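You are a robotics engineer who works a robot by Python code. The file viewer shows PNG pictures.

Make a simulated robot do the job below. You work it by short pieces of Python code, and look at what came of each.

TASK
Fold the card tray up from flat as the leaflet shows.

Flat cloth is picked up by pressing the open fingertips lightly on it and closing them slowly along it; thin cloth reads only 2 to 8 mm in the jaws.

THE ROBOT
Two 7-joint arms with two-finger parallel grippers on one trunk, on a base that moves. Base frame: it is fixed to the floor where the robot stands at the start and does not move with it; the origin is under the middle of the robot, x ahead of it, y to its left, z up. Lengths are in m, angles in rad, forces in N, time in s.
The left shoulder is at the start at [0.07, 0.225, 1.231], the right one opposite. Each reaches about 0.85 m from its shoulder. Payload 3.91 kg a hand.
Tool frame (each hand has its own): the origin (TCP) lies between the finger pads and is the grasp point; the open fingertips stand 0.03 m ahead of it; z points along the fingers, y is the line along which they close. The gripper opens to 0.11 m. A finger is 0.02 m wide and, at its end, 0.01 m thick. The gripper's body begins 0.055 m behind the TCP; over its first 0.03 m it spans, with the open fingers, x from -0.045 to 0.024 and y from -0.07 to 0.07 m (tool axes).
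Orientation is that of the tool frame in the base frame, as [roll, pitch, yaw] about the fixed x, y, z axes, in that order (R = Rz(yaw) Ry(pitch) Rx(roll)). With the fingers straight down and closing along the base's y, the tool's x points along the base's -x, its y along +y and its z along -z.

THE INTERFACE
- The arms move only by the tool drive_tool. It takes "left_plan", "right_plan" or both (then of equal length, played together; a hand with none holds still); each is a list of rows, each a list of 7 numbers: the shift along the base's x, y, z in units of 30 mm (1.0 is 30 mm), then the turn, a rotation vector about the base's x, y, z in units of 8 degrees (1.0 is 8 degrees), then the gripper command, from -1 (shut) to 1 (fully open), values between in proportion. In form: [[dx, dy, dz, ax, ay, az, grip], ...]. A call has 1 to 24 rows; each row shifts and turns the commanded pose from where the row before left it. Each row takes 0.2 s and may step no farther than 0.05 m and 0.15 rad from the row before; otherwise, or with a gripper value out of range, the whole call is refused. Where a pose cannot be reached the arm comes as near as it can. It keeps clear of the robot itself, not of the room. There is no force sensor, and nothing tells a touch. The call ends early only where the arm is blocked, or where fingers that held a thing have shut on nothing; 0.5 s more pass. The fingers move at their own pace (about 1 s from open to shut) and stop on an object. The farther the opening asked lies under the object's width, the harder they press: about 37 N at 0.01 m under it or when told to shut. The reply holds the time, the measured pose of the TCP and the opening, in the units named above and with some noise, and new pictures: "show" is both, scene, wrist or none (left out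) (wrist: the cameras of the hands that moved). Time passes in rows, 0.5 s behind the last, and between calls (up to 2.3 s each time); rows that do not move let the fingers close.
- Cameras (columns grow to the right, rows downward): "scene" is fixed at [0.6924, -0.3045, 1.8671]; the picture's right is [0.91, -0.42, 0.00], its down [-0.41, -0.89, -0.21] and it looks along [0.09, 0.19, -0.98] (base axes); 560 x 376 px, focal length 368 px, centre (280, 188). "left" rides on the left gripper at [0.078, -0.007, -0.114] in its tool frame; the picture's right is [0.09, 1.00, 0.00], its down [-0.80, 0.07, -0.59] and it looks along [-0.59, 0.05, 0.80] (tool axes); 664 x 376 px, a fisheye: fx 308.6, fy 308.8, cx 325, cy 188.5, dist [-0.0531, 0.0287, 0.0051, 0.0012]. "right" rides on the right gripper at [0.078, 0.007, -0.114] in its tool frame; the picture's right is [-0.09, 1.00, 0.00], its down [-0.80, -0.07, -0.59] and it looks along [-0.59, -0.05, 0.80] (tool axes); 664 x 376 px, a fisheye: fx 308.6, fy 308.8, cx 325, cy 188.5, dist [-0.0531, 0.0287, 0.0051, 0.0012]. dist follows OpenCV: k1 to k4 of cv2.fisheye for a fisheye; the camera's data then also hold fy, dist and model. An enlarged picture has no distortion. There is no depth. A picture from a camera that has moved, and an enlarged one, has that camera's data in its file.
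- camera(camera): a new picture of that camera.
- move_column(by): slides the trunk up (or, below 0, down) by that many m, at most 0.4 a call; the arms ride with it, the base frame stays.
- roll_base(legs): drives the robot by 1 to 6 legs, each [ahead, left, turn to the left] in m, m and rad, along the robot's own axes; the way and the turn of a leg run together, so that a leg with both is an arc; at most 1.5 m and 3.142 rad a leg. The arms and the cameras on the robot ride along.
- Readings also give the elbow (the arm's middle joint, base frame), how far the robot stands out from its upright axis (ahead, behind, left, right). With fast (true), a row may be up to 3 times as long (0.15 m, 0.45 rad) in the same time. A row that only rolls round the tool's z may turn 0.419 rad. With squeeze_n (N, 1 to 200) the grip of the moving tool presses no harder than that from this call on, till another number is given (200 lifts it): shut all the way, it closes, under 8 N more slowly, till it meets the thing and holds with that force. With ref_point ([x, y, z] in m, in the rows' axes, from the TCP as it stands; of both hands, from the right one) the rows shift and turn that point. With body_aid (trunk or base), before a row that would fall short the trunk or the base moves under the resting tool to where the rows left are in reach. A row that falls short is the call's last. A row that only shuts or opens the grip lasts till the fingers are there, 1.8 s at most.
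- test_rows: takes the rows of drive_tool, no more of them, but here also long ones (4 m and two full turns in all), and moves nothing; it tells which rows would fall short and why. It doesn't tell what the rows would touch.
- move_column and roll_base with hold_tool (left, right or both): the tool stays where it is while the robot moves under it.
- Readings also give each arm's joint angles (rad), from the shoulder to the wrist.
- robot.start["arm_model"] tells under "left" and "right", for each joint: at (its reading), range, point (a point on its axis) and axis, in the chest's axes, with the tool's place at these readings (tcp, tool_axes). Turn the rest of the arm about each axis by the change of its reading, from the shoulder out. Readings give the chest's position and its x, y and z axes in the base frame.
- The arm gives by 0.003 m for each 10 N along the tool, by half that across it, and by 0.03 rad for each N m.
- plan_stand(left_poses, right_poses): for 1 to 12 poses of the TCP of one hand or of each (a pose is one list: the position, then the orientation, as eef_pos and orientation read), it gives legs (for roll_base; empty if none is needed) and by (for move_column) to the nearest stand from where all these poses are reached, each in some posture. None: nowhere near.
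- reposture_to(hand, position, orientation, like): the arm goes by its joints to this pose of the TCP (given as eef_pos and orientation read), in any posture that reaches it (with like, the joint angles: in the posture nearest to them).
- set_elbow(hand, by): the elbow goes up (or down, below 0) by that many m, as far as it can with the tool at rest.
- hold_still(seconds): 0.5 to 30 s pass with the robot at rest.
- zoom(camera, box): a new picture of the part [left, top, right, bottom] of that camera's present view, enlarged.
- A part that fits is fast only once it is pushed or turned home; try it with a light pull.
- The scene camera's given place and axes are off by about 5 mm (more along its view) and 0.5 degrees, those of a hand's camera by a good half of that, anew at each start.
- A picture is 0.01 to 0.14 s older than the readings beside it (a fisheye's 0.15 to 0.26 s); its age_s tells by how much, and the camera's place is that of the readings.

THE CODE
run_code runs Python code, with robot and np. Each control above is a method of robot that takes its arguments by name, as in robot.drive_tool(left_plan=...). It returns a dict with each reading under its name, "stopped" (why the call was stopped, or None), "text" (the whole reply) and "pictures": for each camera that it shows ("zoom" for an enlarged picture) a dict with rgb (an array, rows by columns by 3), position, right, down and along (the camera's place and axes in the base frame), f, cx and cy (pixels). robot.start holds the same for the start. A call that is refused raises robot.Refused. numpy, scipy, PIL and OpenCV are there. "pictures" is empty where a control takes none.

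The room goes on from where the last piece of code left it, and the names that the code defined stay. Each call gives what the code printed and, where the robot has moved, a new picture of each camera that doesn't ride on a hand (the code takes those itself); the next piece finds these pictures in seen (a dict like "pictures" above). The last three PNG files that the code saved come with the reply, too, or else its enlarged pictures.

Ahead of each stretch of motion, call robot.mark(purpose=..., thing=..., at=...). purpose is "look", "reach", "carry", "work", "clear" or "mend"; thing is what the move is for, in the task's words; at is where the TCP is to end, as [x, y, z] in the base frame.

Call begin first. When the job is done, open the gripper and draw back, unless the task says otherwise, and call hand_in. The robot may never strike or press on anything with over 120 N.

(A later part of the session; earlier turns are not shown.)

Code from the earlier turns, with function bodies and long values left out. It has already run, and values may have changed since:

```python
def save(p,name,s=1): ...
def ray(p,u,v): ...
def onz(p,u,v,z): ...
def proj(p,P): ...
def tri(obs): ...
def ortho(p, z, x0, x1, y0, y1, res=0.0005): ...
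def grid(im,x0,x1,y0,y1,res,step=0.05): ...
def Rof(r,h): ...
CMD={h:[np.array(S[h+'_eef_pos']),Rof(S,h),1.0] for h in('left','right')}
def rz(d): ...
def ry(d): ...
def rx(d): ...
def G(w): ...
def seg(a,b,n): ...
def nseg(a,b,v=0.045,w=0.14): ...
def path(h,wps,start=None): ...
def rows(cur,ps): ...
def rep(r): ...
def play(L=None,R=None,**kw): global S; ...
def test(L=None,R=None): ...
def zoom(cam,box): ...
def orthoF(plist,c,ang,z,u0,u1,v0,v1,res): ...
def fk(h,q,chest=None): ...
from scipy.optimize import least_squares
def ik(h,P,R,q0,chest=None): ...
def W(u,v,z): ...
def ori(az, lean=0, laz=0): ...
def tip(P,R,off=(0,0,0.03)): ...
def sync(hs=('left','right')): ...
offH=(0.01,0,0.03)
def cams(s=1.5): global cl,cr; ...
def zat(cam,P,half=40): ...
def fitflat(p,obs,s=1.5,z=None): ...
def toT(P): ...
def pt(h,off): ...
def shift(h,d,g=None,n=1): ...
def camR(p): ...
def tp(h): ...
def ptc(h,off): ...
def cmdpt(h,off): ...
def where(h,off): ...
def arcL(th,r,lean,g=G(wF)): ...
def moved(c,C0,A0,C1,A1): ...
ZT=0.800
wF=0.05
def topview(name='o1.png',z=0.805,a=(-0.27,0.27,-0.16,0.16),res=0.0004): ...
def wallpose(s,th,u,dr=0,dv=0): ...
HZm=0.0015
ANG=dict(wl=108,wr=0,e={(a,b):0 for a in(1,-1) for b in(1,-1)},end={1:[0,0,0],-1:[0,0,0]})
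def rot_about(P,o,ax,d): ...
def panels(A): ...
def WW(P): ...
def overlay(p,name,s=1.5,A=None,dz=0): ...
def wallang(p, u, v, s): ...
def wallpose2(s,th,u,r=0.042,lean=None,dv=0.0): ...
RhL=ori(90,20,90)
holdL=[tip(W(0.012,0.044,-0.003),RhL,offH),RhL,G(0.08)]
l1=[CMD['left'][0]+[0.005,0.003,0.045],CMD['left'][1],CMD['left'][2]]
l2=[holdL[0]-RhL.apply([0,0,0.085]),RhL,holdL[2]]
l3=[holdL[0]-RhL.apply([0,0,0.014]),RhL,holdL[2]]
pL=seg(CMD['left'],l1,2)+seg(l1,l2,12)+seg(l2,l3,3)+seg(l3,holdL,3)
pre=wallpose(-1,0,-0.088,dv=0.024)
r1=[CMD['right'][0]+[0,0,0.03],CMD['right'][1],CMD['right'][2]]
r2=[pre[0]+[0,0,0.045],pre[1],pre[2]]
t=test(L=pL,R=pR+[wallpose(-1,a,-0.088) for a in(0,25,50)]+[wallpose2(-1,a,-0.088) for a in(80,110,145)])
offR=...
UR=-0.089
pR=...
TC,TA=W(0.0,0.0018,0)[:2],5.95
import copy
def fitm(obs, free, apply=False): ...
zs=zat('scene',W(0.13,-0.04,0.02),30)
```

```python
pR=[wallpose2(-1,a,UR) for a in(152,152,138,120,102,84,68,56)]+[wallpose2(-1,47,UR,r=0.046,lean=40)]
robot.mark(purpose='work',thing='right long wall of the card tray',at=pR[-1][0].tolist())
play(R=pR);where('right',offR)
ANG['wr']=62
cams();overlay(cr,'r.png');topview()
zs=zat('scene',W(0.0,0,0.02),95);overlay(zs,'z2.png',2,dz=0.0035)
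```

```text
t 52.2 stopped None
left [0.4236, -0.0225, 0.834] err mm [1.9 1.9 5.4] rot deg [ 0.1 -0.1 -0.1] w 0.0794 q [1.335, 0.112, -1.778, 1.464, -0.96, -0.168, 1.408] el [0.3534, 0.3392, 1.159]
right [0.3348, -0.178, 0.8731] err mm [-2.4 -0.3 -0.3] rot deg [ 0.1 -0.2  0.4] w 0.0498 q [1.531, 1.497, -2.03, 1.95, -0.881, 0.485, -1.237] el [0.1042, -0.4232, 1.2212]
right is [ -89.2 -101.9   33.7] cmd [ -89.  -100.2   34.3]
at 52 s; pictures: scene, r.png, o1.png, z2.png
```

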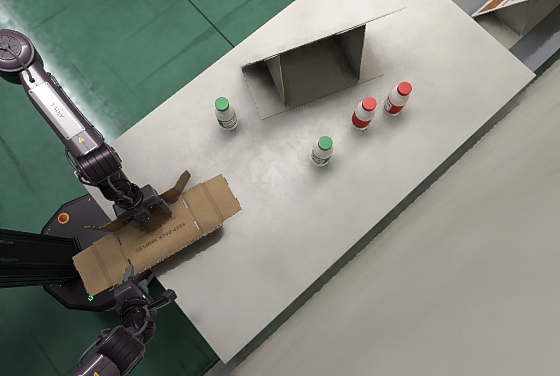

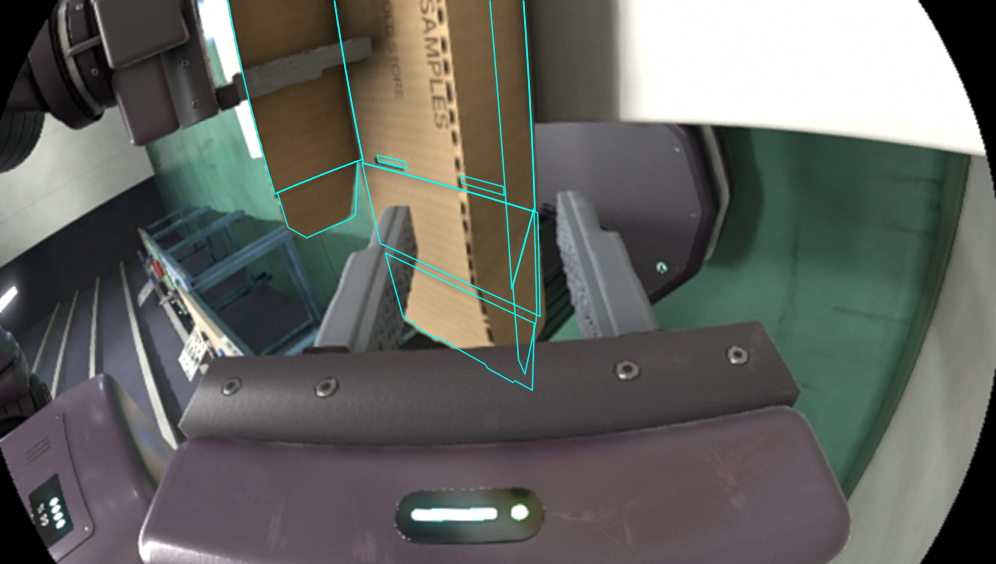

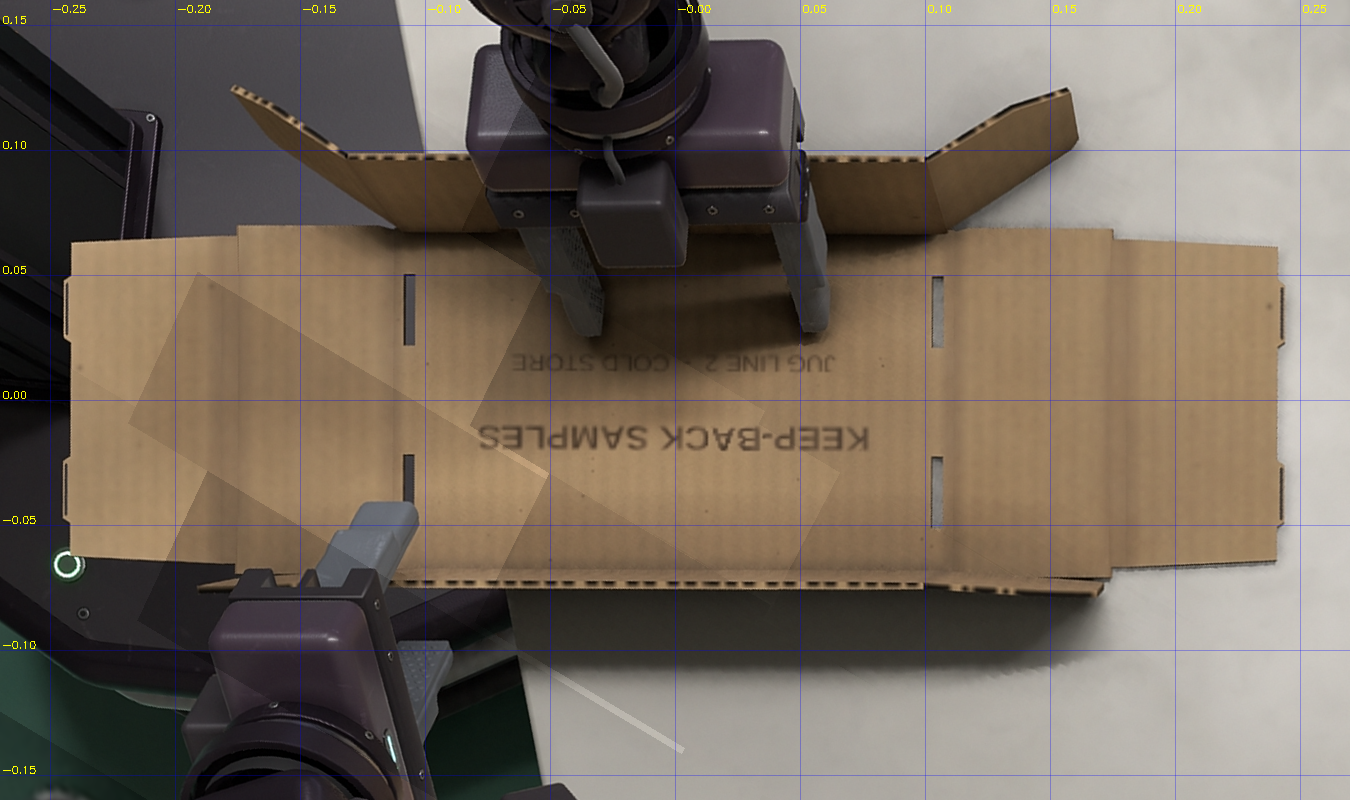

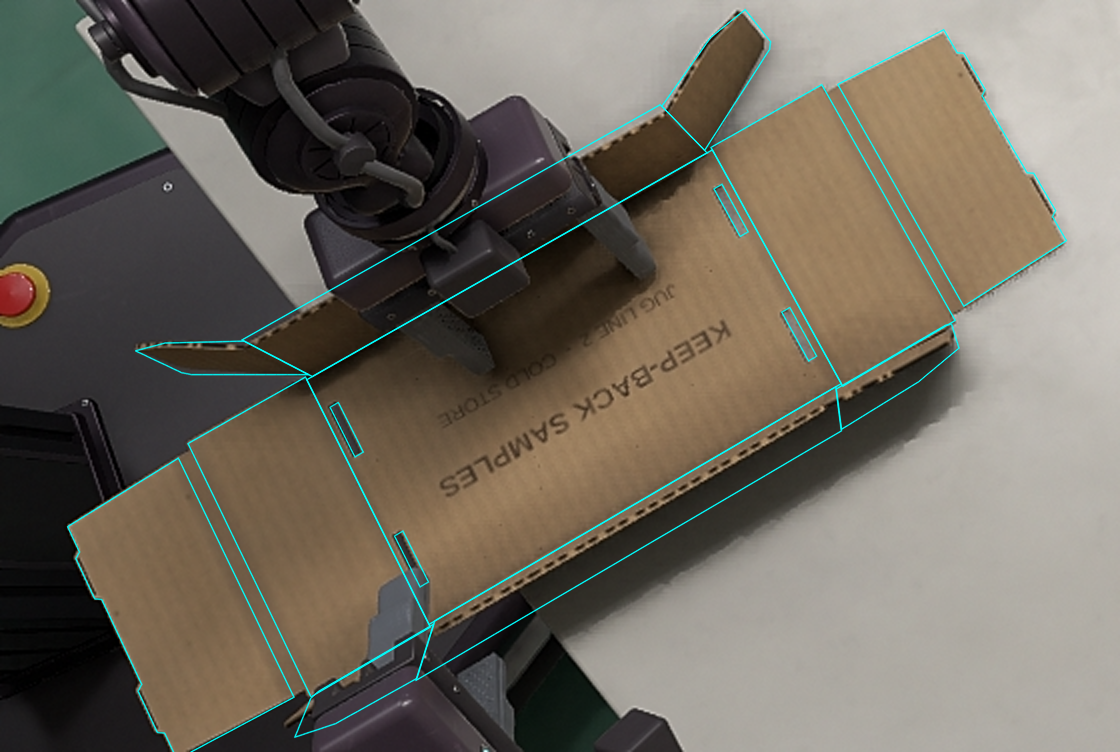

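```python
print(wallang(cr,449/1.5,80/1.5,-1))
TC,TA=W(-0.0003,-0.0005,0)[:2],5.8
ANG['wr']=74;ANG['e'][1,-1]=-3;ANG['e'][-1,-1]=-3
def earpose(s,e,ac,bp,h,w,thw):
    R=ori(0,90-thw,90*s);t=np.radians(thw)
    er=np.array([0,s*np.cos(t),np.sin(t)]);et=np.array([0,-s*np.sin(t),np.cos(t)])
    P=np.array([e*(0.109+ac),s*0.068,HZm])+h*er+bp*et
    return [tip(WW(P),R,(0,s*w/2,0.03)),R,G(w)]
SW=[(0.040,-0.006),(0.037,0.009),(0.027,0.022),(0.012,0.030),(-0.005,0.032),(-0.021,0.031),(-0.033,0.028)]
def earsweep(s,e,thw,b0=-0.026,bend=0.026,h0=0.034):
    P=[earpose(s,e,0.04,b0,0.05,0.04,thw),earpose(s,e,0.04,b0,h0,0.04,thw)]
    P+=[earpose(s,e,a,b,0.03,0.04,thw) for a,b in SW]
    P+=[earpose(s,e,-0.035,bend,0.03,bend+0.004,thw)]*2
    return P
a1=[CMD['right'][0]+[0,-0.004,0.022],CMD['right'][1],G(0.04)]
a2=earpose(-1,-1,0.04,-0.026,0.075,0.04,74)
pR=[a1]+seg(a1,a2,4)+earsweep(-1,-1,74)
t=test(R=pR)
robot.mark(purpose='work',thing='near right ear of the card tray',at=pR[-1][0].tolist())
play(R=pR)
ANG['e'][-1,-1]=150
cams();overlay(cr,'r.png')
zs=zat('scene',W(0.0,0,0.02),95);overlay(zs,'z2.png',2,dz=0.0035)
```

```text
74.98992666889828
every row is in reach
t 55.5 stopped None
left [0.4238, -0.0229, 0.834] err mm [2.1 1.5 5.4] rot deg [ 0.  -0.1  0. ] w 0.0794 q [1.335, 0.112, -1.775, 1.468, -0.962, -0.169, 1.414] el [0.356, 0.3395, 1.158]
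right [0.3476, -0.1509, 0.8617] err mm [-1.3 -0.6 -0.5] rot deg [0.2 0.1 0.4] w 0.0303 q [1.613, 1.293, -2.044, 2.107, -1.014, 0.017, -0.925] el [0.1626, -0.4073, 1.2267]
at 56 s; pictures: scene, l.png, r.png, z2.png
```

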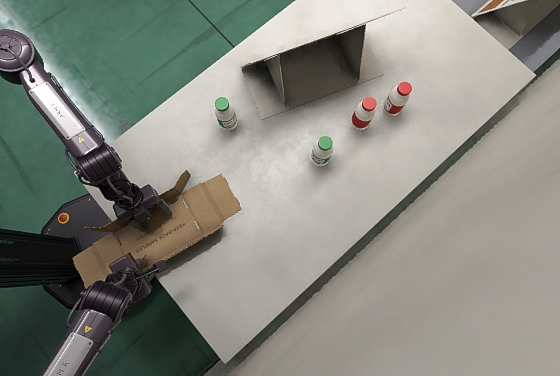

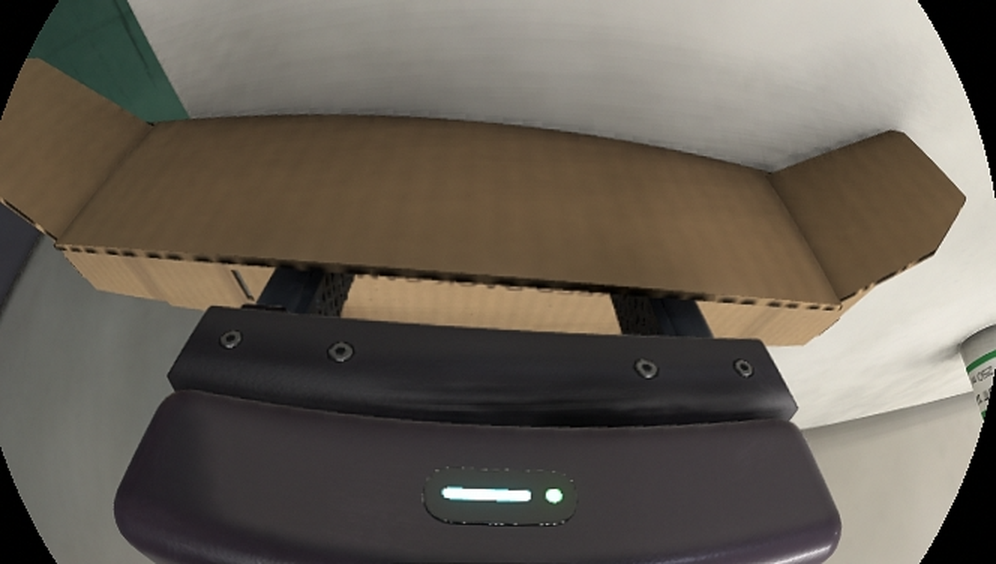

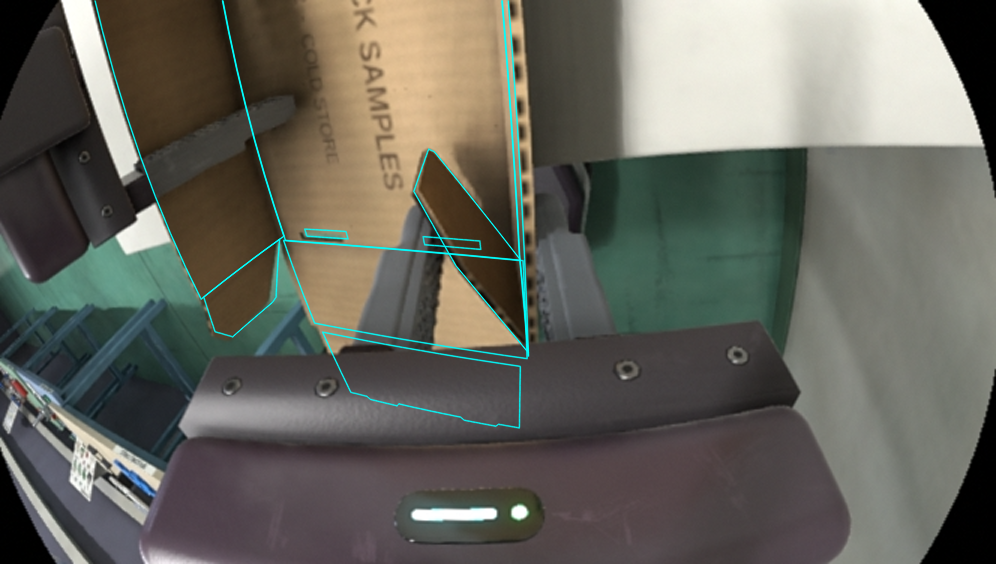

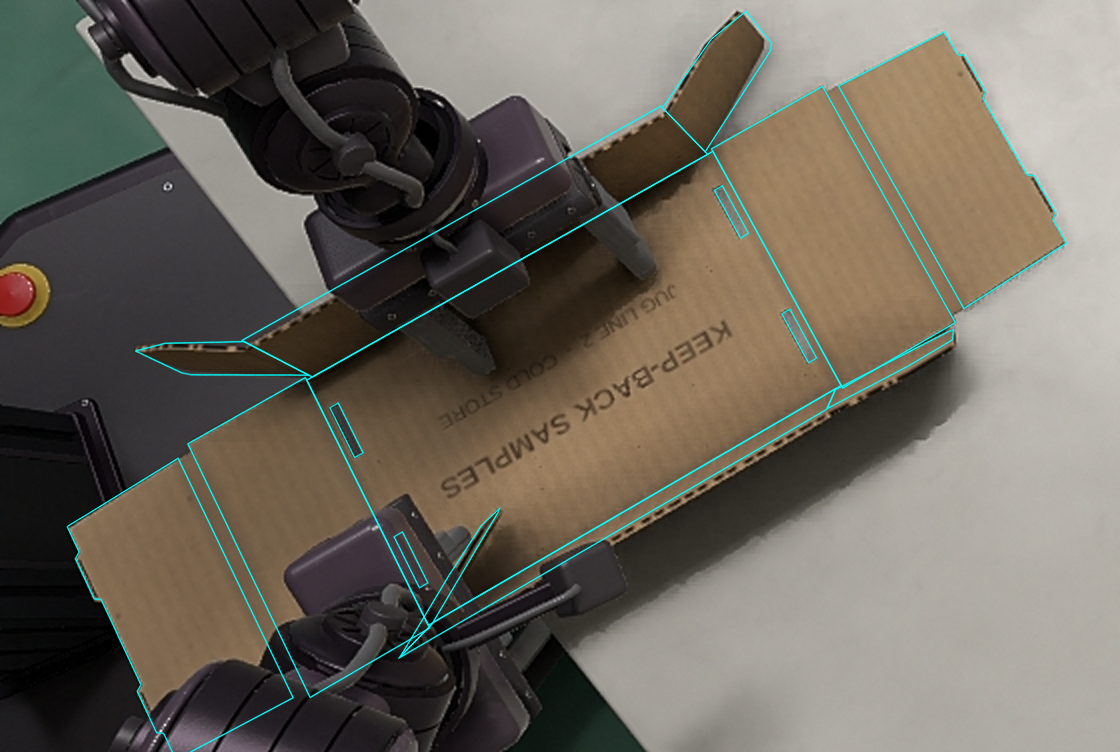

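```python
def earoff(s,e,thw): return [earpose(s,e,-0.028,0.034,0.036,0.048,thw),earpose(s,e,-0.018,0.038,0.052,0.048,thw),earpose(s,e,-0.02,0.036,0.074,0.04,thw)]
pR=earoff(-1,-1,74);a2=earpose(-1,1,0.04,-0.026,0.075,0.04,74);pR+=seg(pR[-1],a2,6)
t=test(R=pR+earsweep(-1,1,74))
robot.mark(purpose='reach',thing='far right ear of the card tray',at=a2[0].tolist())
play(R=pR)
ANG['e'][-1,-1]=78
cams();overlay(cr,'r.png')
zs=zat('scene',W(0.0,0,0.02),95);overlay(zs,'z2.png',2,dz=0.0035)
zs2=zat('scene',W(-0.11,-0.03,0.02),35);overlay(zs2,'z3.png',2,dz=0.0035)
```

```text
every row is in reach
t 57.8 stopped None
left [0.4236, -0.0234, 0.8354] err mm [1.9 1.  6.8] rot deg [ 0. -0.  0.] w 0.0794 q [1.335, 0.112, -1.777, 1.471, -0.96, -0.173, 1.415] el [0.3549, 0.3384, 1.1558]
right [0.5789, -0.1948, 0.8911] err mm [ 1.3 -0.2  1.3] rot deg [ 0.3 -0.   0.7] w 0.0403 q [1.627, 0.71, -2.004, 1.098, -1.131, 0.482, -1.232] el [0.3066, -0.3076, 1.2379]
at 58 s; pictures: scene, r.png, z2.png, z3.png
```

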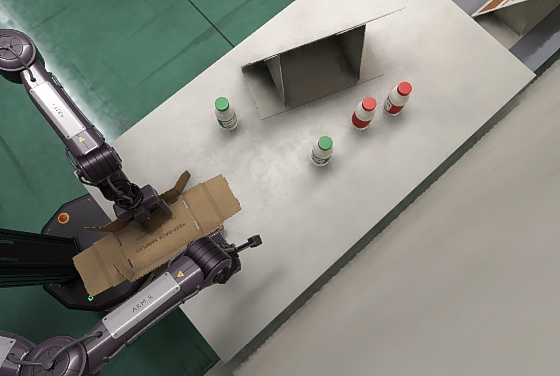

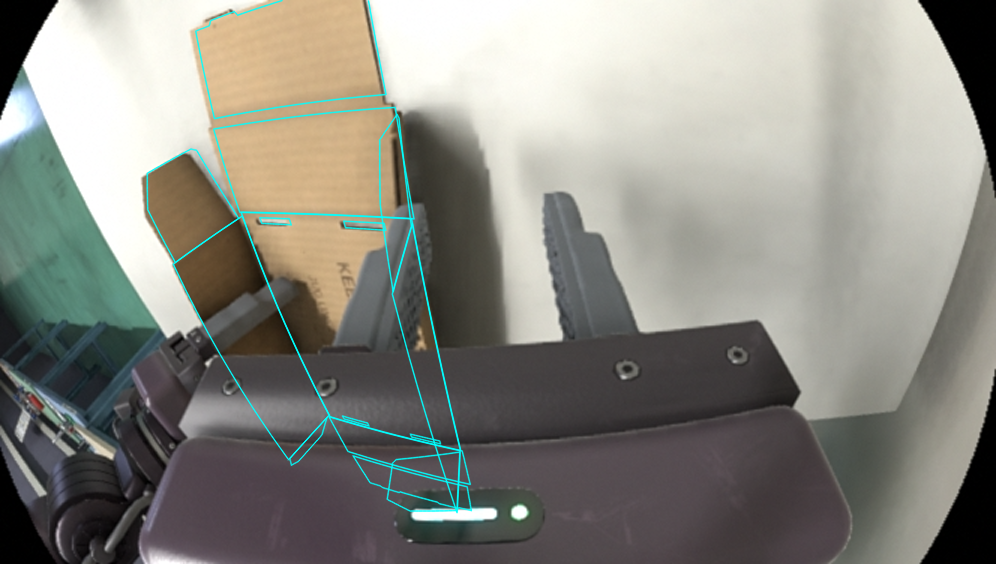

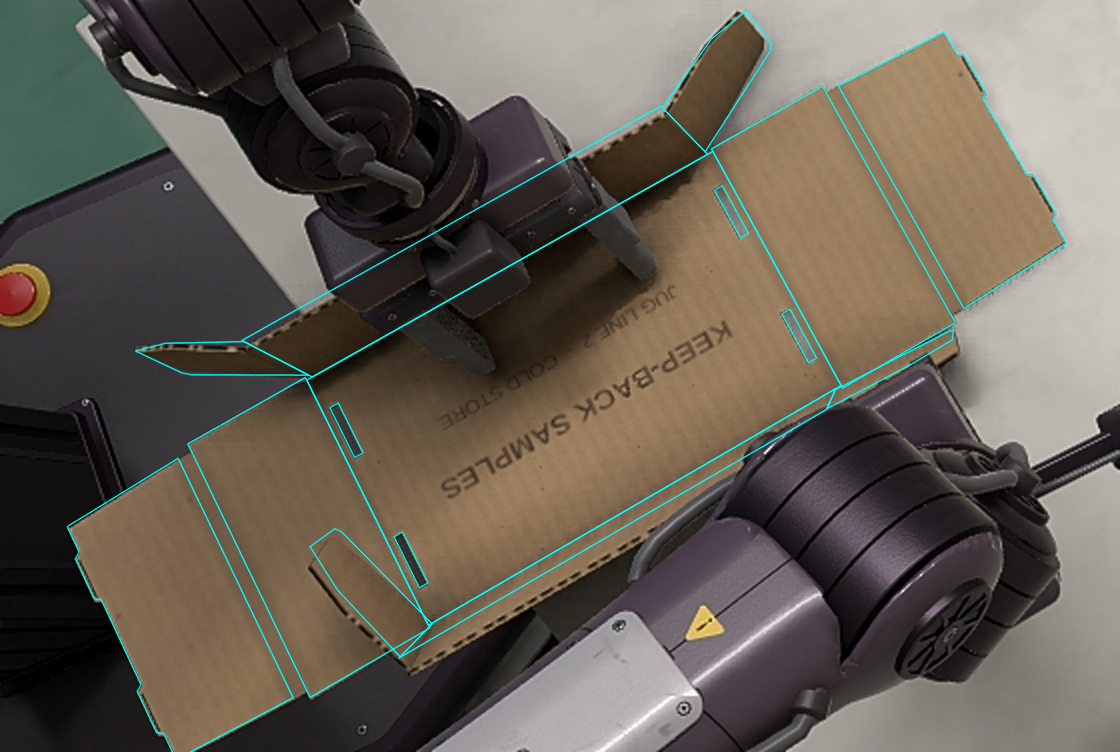

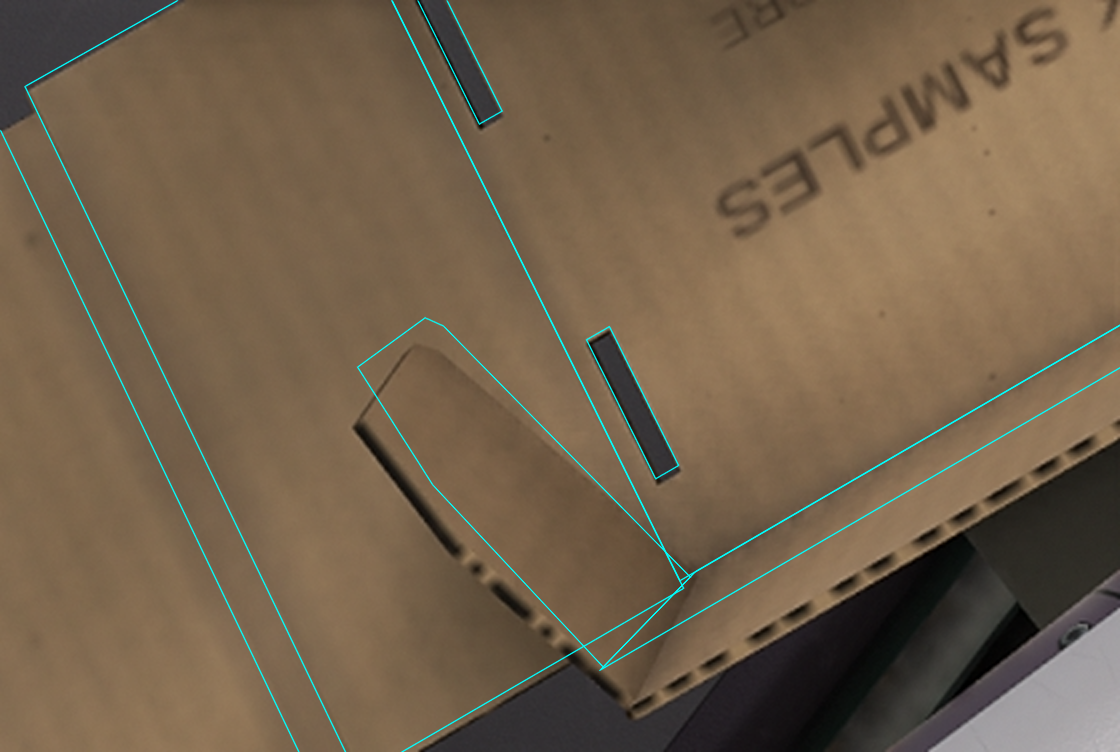

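```python
A,_,_=fitm([(zs2,2,0.0035,'wr',3,630,712),(zs2,2,0.0035,('ear',-1,-1),3,357,427),(zs2,2,0.0035,('ear',-1,-1),4,453,548)],['wr',('e',-1,-1)]);ANG=A
pR=[earpose(-1,1,0.04,-0.028,0.067,0.04,70)]+earsweep(-1,1,70,b0=-0.028,bend=0.016,h0=0.036)+[earpose(-1,1,-0.035,0.016,0.03,0.02,70)]*2
robot.mark(purpose='work',thing='far right ear of the card tray',at=pR[-1][0].tolist())
pR+=[earpose(-1,1,-0.033,0.028,0.031,0.04,70)]+earoff(-1,1,70)
pR+=seg(pR[-1],earpose(-1,1,-0.109-0.02,0.02,0.076,0.04,72),3)
play(R=pR)
ANG['e'][1,-1]=82
cams();overlay(cr,'r.png')
zs=zat('scene',W(0.0,0,0.02),95);overlay(zs,'z2.png',2,dz=0.0035)
```

```text
res mm [1.  0.2 0.9] C [ 0.4151 -0.0692] a 5.8 {'wr': -9.1, ('e', -1, -1): -1.5} {'wl': 78, 'wr': np.float64(64.94395545055298), 'e': {(1, 1): -32, (1, -1): -3, (-1, 1): -32, (-1, -1): np.float64(76.54534782342579)}, 'end': {1: [0, 0, 0], -1: [0, 0, 0]}}
t 62.5 stopped None
left [0.4221, -0.0235, 0.8351] err mm [0.4 0.9 6.5] rot deg [-0.1 -0.  -0.1] w 0.0794 q [1.333, 0.112, -1.777, 1.468, -0.956, -0.169, 1.41] el [0.3549, 0.3384, 1.1558]
right [0.4058, -0.1726, 0.9002] err mm [ 0.4 -1.1 -2.1] rot deg [0.4 0.  0. ] w 0.0404 q [1.613, 1.253, -1.88, 1.937, -1.138, 0.187, -0.995] el [0.1779, -0.4034, 1.2314]
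at 63 s; pictures: scene, l.png, r.png, z2.png
```

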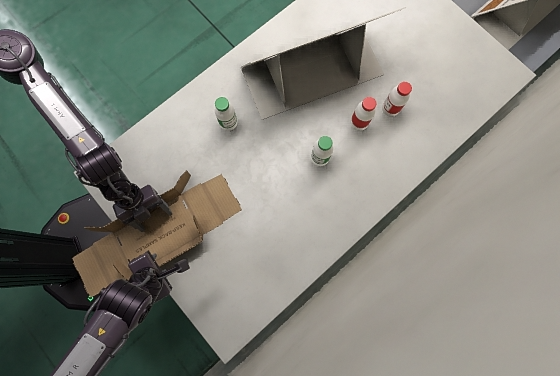

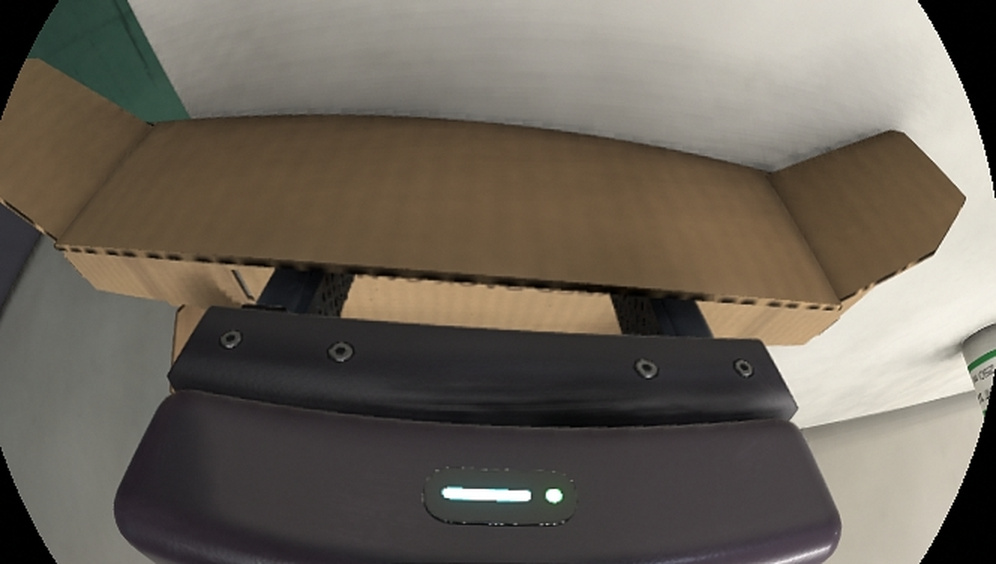

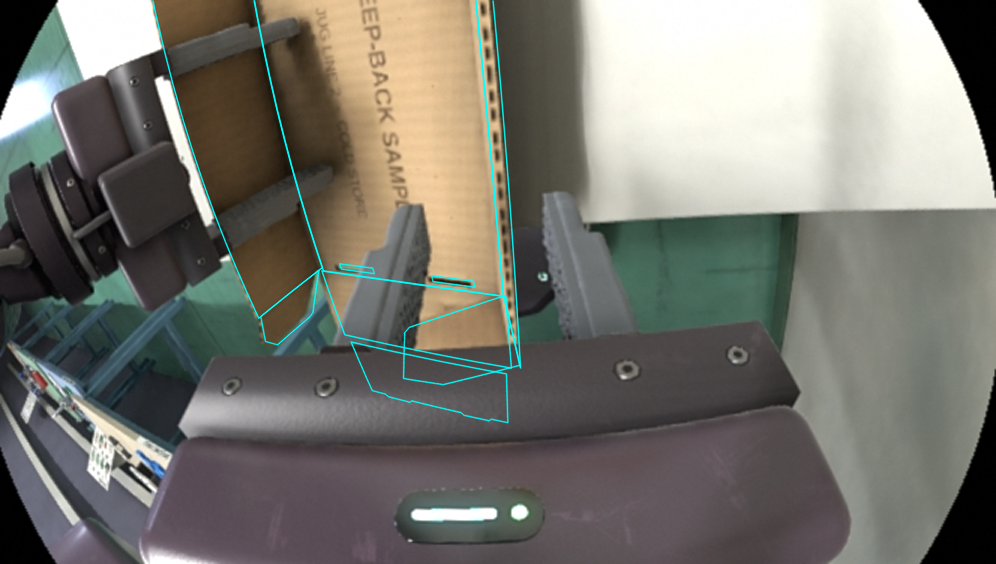

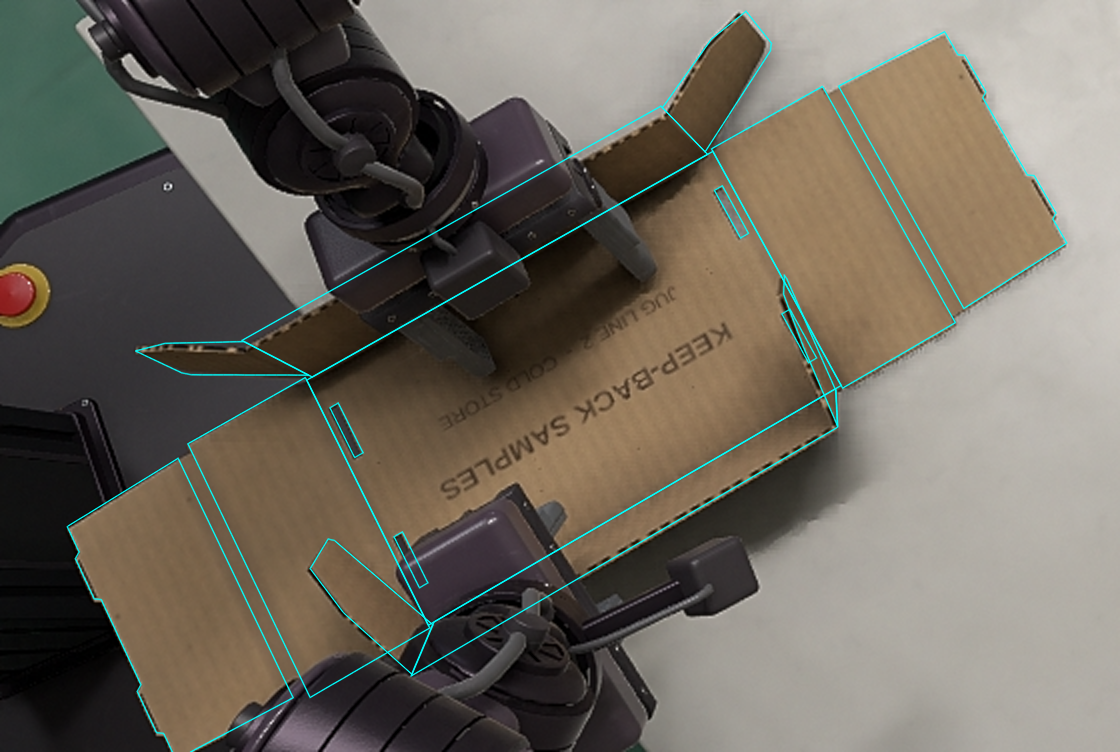

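```python
ANG['e'][1,-1]=83
def pinchpose(s,u,h,w,thw=90,az=0):
    R=ori(az,90-thw,90*s);t=np.radians(thw)
    return [tip(W(u,s*(0.0685+h*np.cos(t)),HZm+h*np.sin(t)),R),R,G(w)]
UP=-0.025
pR=[pinchpose(-1,UP,0.055,0.034,72),pinchpose(-1,UP,0.036,0.026,76),pinchpose(-1,UP,0.022,0.018,82),pinchpose(-1,UP,0.011,0.014,87),pinchpose(-1,UP,0.004,0.014,90)]
robot.mark(purpose='reach',thing='right long wall of the card tray',at=pR[-1][0].tolist())
play(R=pR);O=(0,0,0.03);where('right',O)
ANG['wr']=86
cams();overlay(cr,'r.png')
zz=zat('right',ptc('right',O),45);save(zz,'z1.png',1.2)
```

```text
t 64.0 stopped None
left [0.4221, -0.0235, 0.8351] err mm [0.4 0.9 6.5] rot deg [-0.1 -0.2 -0.1] w 0.0794 q [1.333, 0.112, -1.777, 1.466, -0.956, -0.169, 1.41] el [0.3549, 0.3384, 1.1558]
right [0.3965, -0.1403, 0.8335] err mm [-0.6 -0.4 -2. ] rot deg [ 0.3 -0.3  0.2] w 0.0137 q [1.527, 0.96, -1.986, 1.937, -1.145, -0.183, -0.733] el [0.2523, -0.3599, 1.2152]
right is [-25.2 -68.    2.6] cmd [-25.  -68.5   5.5]
at 64 s; pictures: scene, l.png, r.png, z1.png
```

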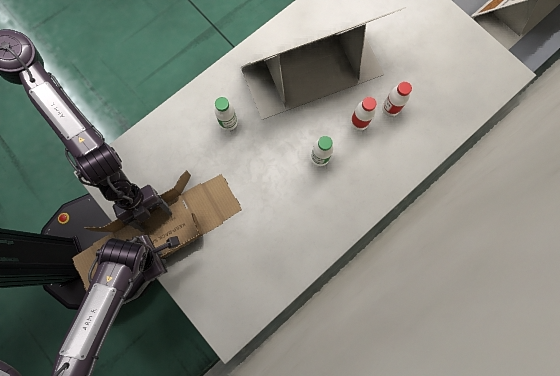

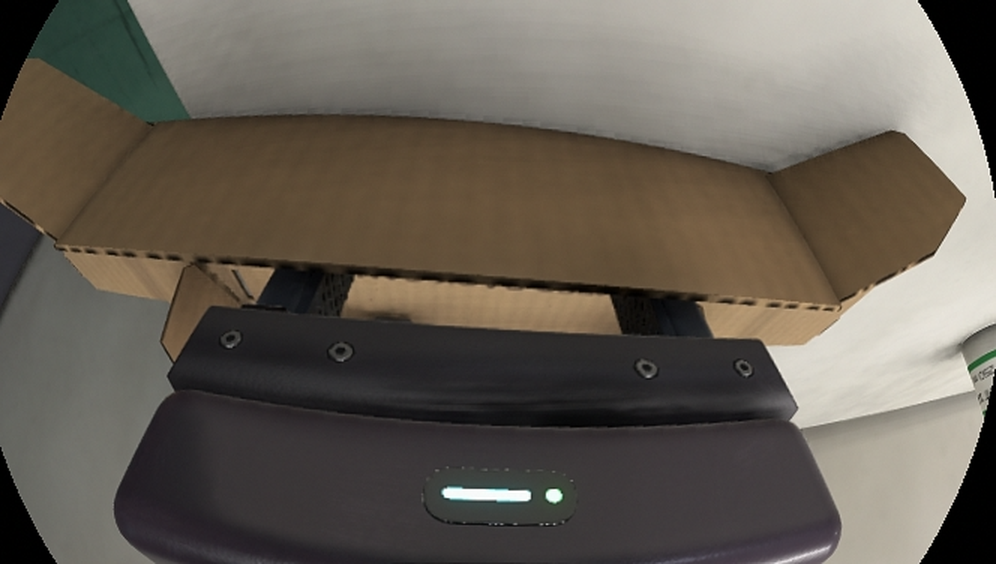

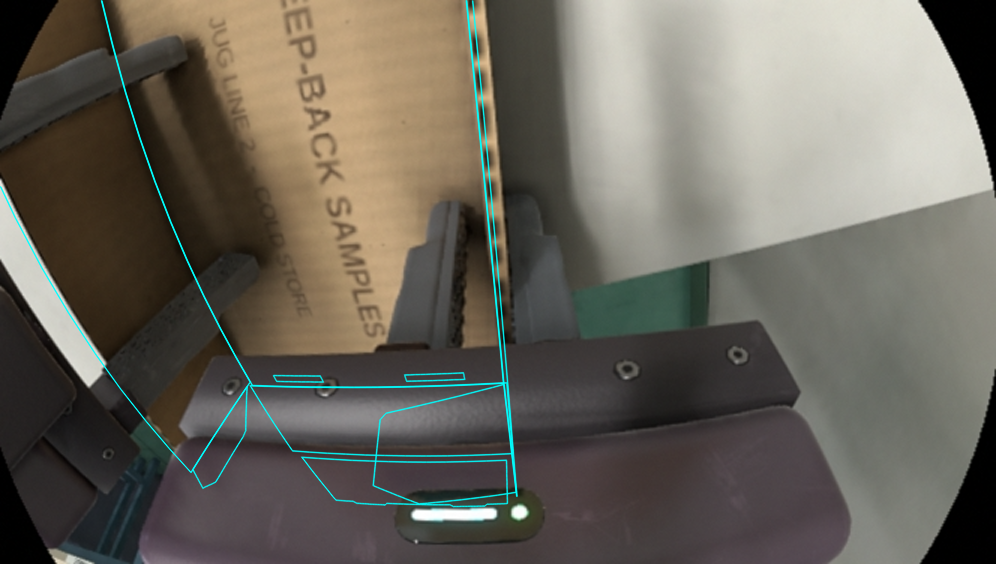

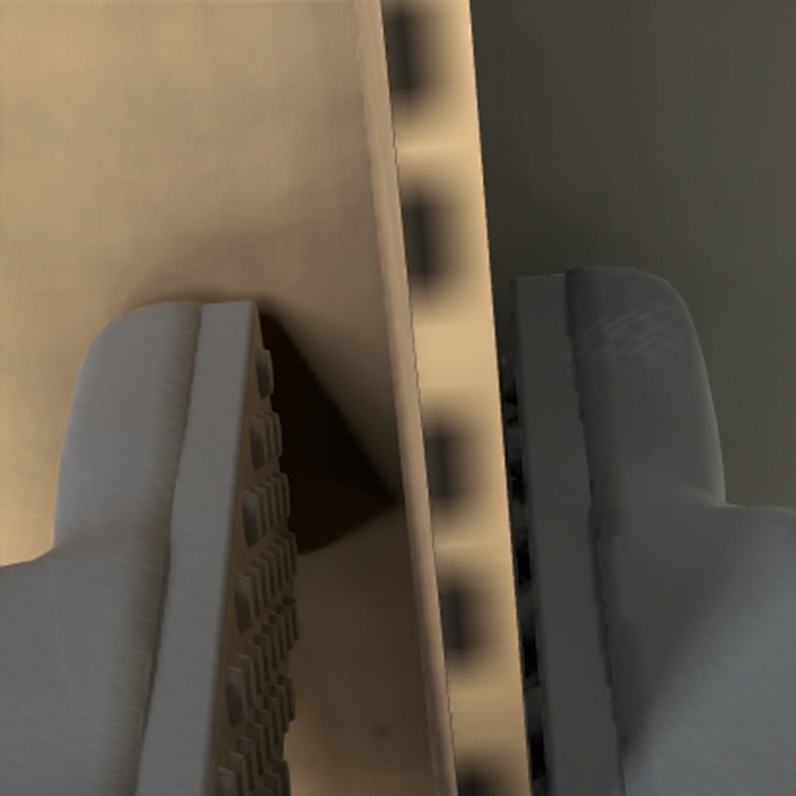

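```python
c=CMD['right']
play(R=[[c[0],c[1],-1.0],[c[0]+[0,0,-0.003],c[1],-1.0]],squeeze_n=20);where('right',O)
ANG['wr']=90
l1=[CMD['left'][0]-CMD['left'][1].apply([0,0,0.088]),CMD['left'][1],G(0.04)]
l2=earpose(1,-1,0.04,-0.062,0.08,0.04,84)
pL=seg(CMD['left'],l1,3)+seg(l1,l2,12)+[earpose(1,-1,0.04,-0.062,h,0.04,84) for h in(0.056,0.034)]
pL[0][2]=CMD['left'][2]
t=test(L=pL)
robot.mark(purpose='reach',thing='near left ear of the card tray',at=pL[-1][0].tolist())
play(L=pL)
cams();overlay(cr,'r.png');overlay(cl,'l.png')
zs=zat('scene',W(0.0,0,0.02),95);overlay(zs,'z2.png',2,dz=0.0035)
```

```text
t 65.5 stopped None
left [0.4221, -0.0235, 0.8351] err mm [0.4 0.9 6.5] rot deg [-0.1 -0.2 -0.1] w 0.0794 q [1.333, 0.112, -1.778, 1.463, -0.956, -0.168, 1.407] el [0.3549, 0.3384, 1.1558]
right [0.3967, -0.1417, 0.8336] err mm [-0.4 -1.8  1.1] rot deg [ 0.3 -0.1  0.2] w 0.0024 q [1.525, 0.962, -1.984, 1.934, -1.148, -0.182, -0.737] el [0.252, -0.3592, 1.2172]
right is [-26.6 -68.9   2.9] cmd [-25.  -68.5   2.5]
every row is in reach
t 69.3 stopped None
left [0.2519, 0.0712, 0.858] err mm [0.9 0.  1.4] rot deg [ 0.1 -0.1  0.1] w 0.0399 q [1.576, 0.113, -1.983, 2.112, -1.117, -0.253, 0.471] el [0.3644, 0.3386, 1.2208]
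right [0.3966, -0.1416, 0.8338] err mm [-0.5 -1.7  1.3] rot deg [ 0.5 -0.2  0.2] w 0.0028 q [1.532, 0.965, -1.981, 1.941, -1.154, -0.176, -0.733] el [0.2486, -0.3626, 1.2116]
at 69 s; pictures: scene, r.png, l.png, z2.png
```

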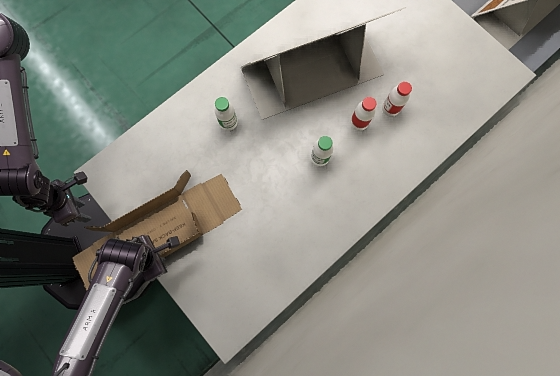

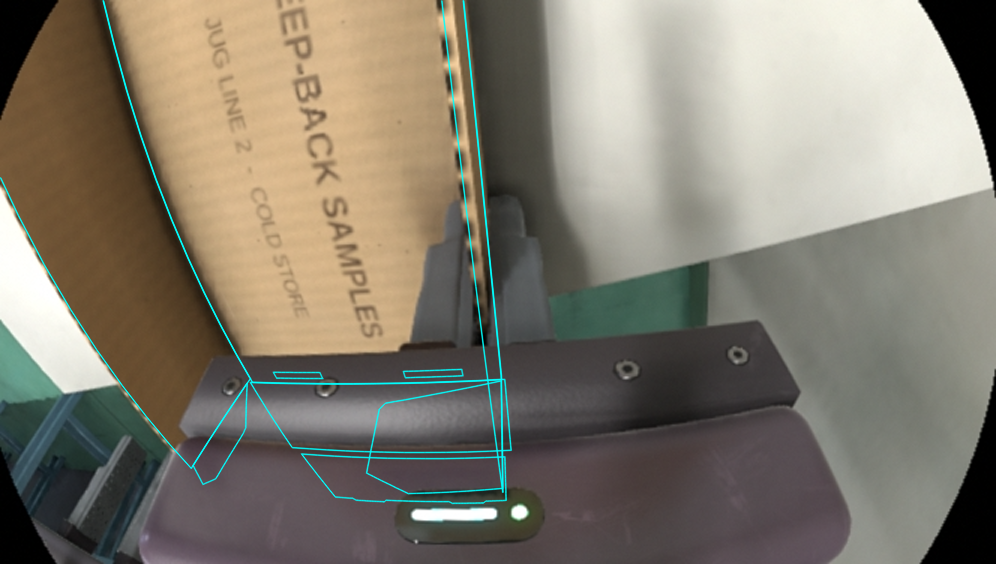

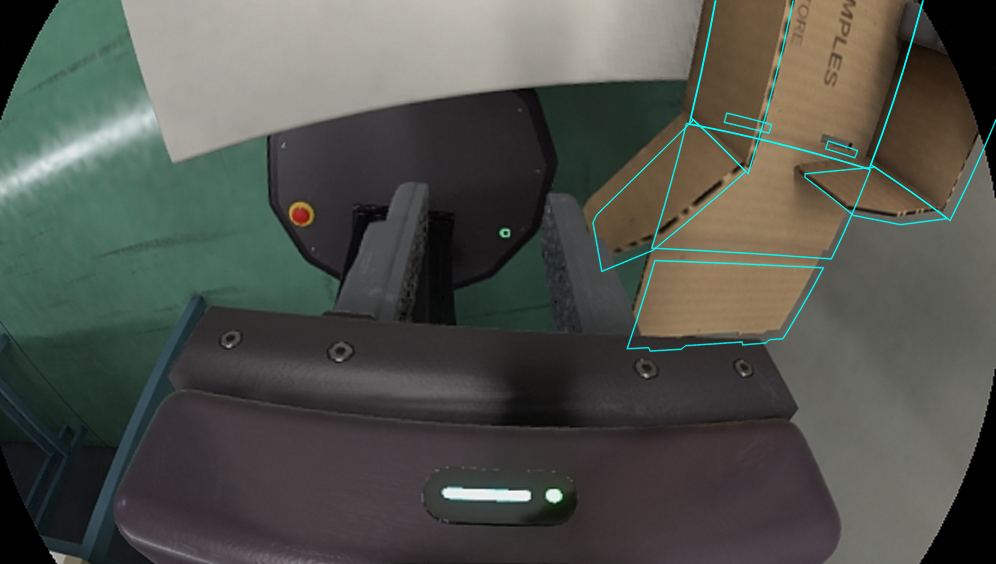

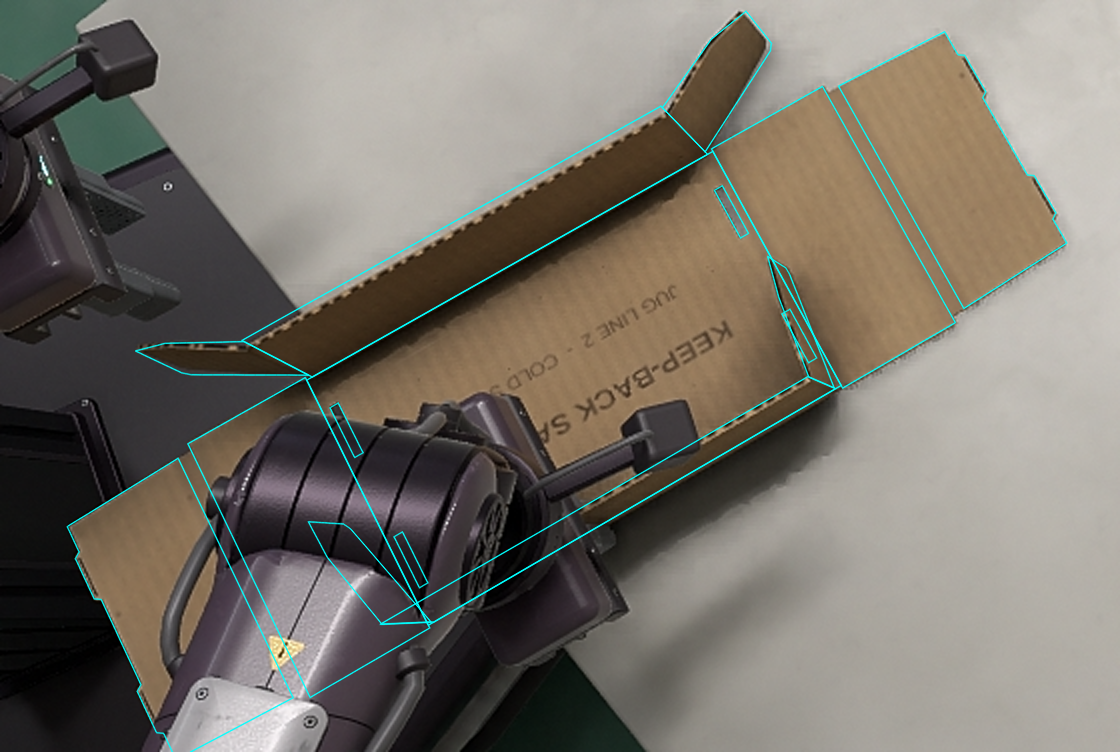

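```python
def earp(s,e,ac,bo,h,w,thw,lu=0,g=None):
    # bo: place of the outer pad; lu: lean toward the end
    R=rz(TA)*ry(e*lu)*rz(-TA)*ori(0,90-thw,90*s);t=np.radians(thw)
    er=np.array([0,s*np.cos(t),np.sin(t)]);et=np.array([0,-s*np.sin(t),np.cos(t)])
    P=np.array([e*(0.109+ac),s*0.0685,HZm])+h*er+bo*et
    return [tip(WW(P),R,(0,-s*w/2,0.03)),R,G(w if g is None else g)]
def sweepL(e,lu):
    P=[earp(1,e,a,b-0.04,0.031,0.04,83,lu*f) for a,b,f in[(0.04,-0.045,.2),(0.04,-0.026,.4),(0.04,-0.008,.6),(0.037,0.009,.8),(0.027,0.022,1),(0.013,0.029,1),(0.003,0.034,1),(-0.014,0.036,1)]]
    P+=[earp(1,e,-0.031,-0.004,0.031,0.04,83,lu,g=0.028),earp(1,e,-0.035,-0.004,0.031,0.031,83,lu,g=0.016),earp(1,e,-0.035,-0.004,0.031,0.021,83,lu,g=0.016)]+[earp(1,e,-0.035,-0.004,0.031,0.016,83,lu)]*2
    return P
def offLe(e,lu):
    return [earp(1,e,-0.035,-0.004,0.031,0.018,83,lu,g=0.044),earp(1,e,-0.034,-0.004,0.031,0.03,83,lu,g=0.044),earp(1,e,-0.028,-0.004,0.034,0.044,83,lu),earp(1,e,-0.010,-0.004,0.044,0.044,83,lu),earp(1,e,-0.003,-0.004,0.058,0.044,83,lu),earp(1,e,-0.008,-0.006,0.078,0.044,83,lu,g=0.04)]
pL=sweepL(-1,16)
t=test(L=pL+offLe(-1,16))
if 'every row' in t['text']:
    robot.mark(purpose='work',thing='near left ear of the card tray',at=pL[-1][0].tolist())
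    play(L=pL)
    ANG['e'][-1,1]=166;ANG['wl']=81
    cams();overlay(cl,'l.png')
    zs=zat('scene',W(0.0,0,0.02),95);overlay(zs,'z2.png',2,dz=0.0035)
```

```text
every row is in reach
t 72.0 stopped None
left [0.3268, -0.0039, 0.8633] err mm [1.1 2.  2. ] rot deg [-0.2  0.2  0.1] w 0.016 q [1.613, -0.157, -1.979, 1.815, -1.173, -0.361, 0.469] el [0.3564, 0.263, 1.2374]
right [0.3966, -0.1401, 0.8345] err mm [-0.5 -0.2  2. ] rot deg [ 0.5 -0.2  0. ] w 0.0028 q [1.527, 0.96, -1.983, 1.936, -1.148, -0.18, -0.733] el [0.2507, -0.3621, 1.2146]
at 72 s; pictures: scene, r.png, l.png, z2.png
```

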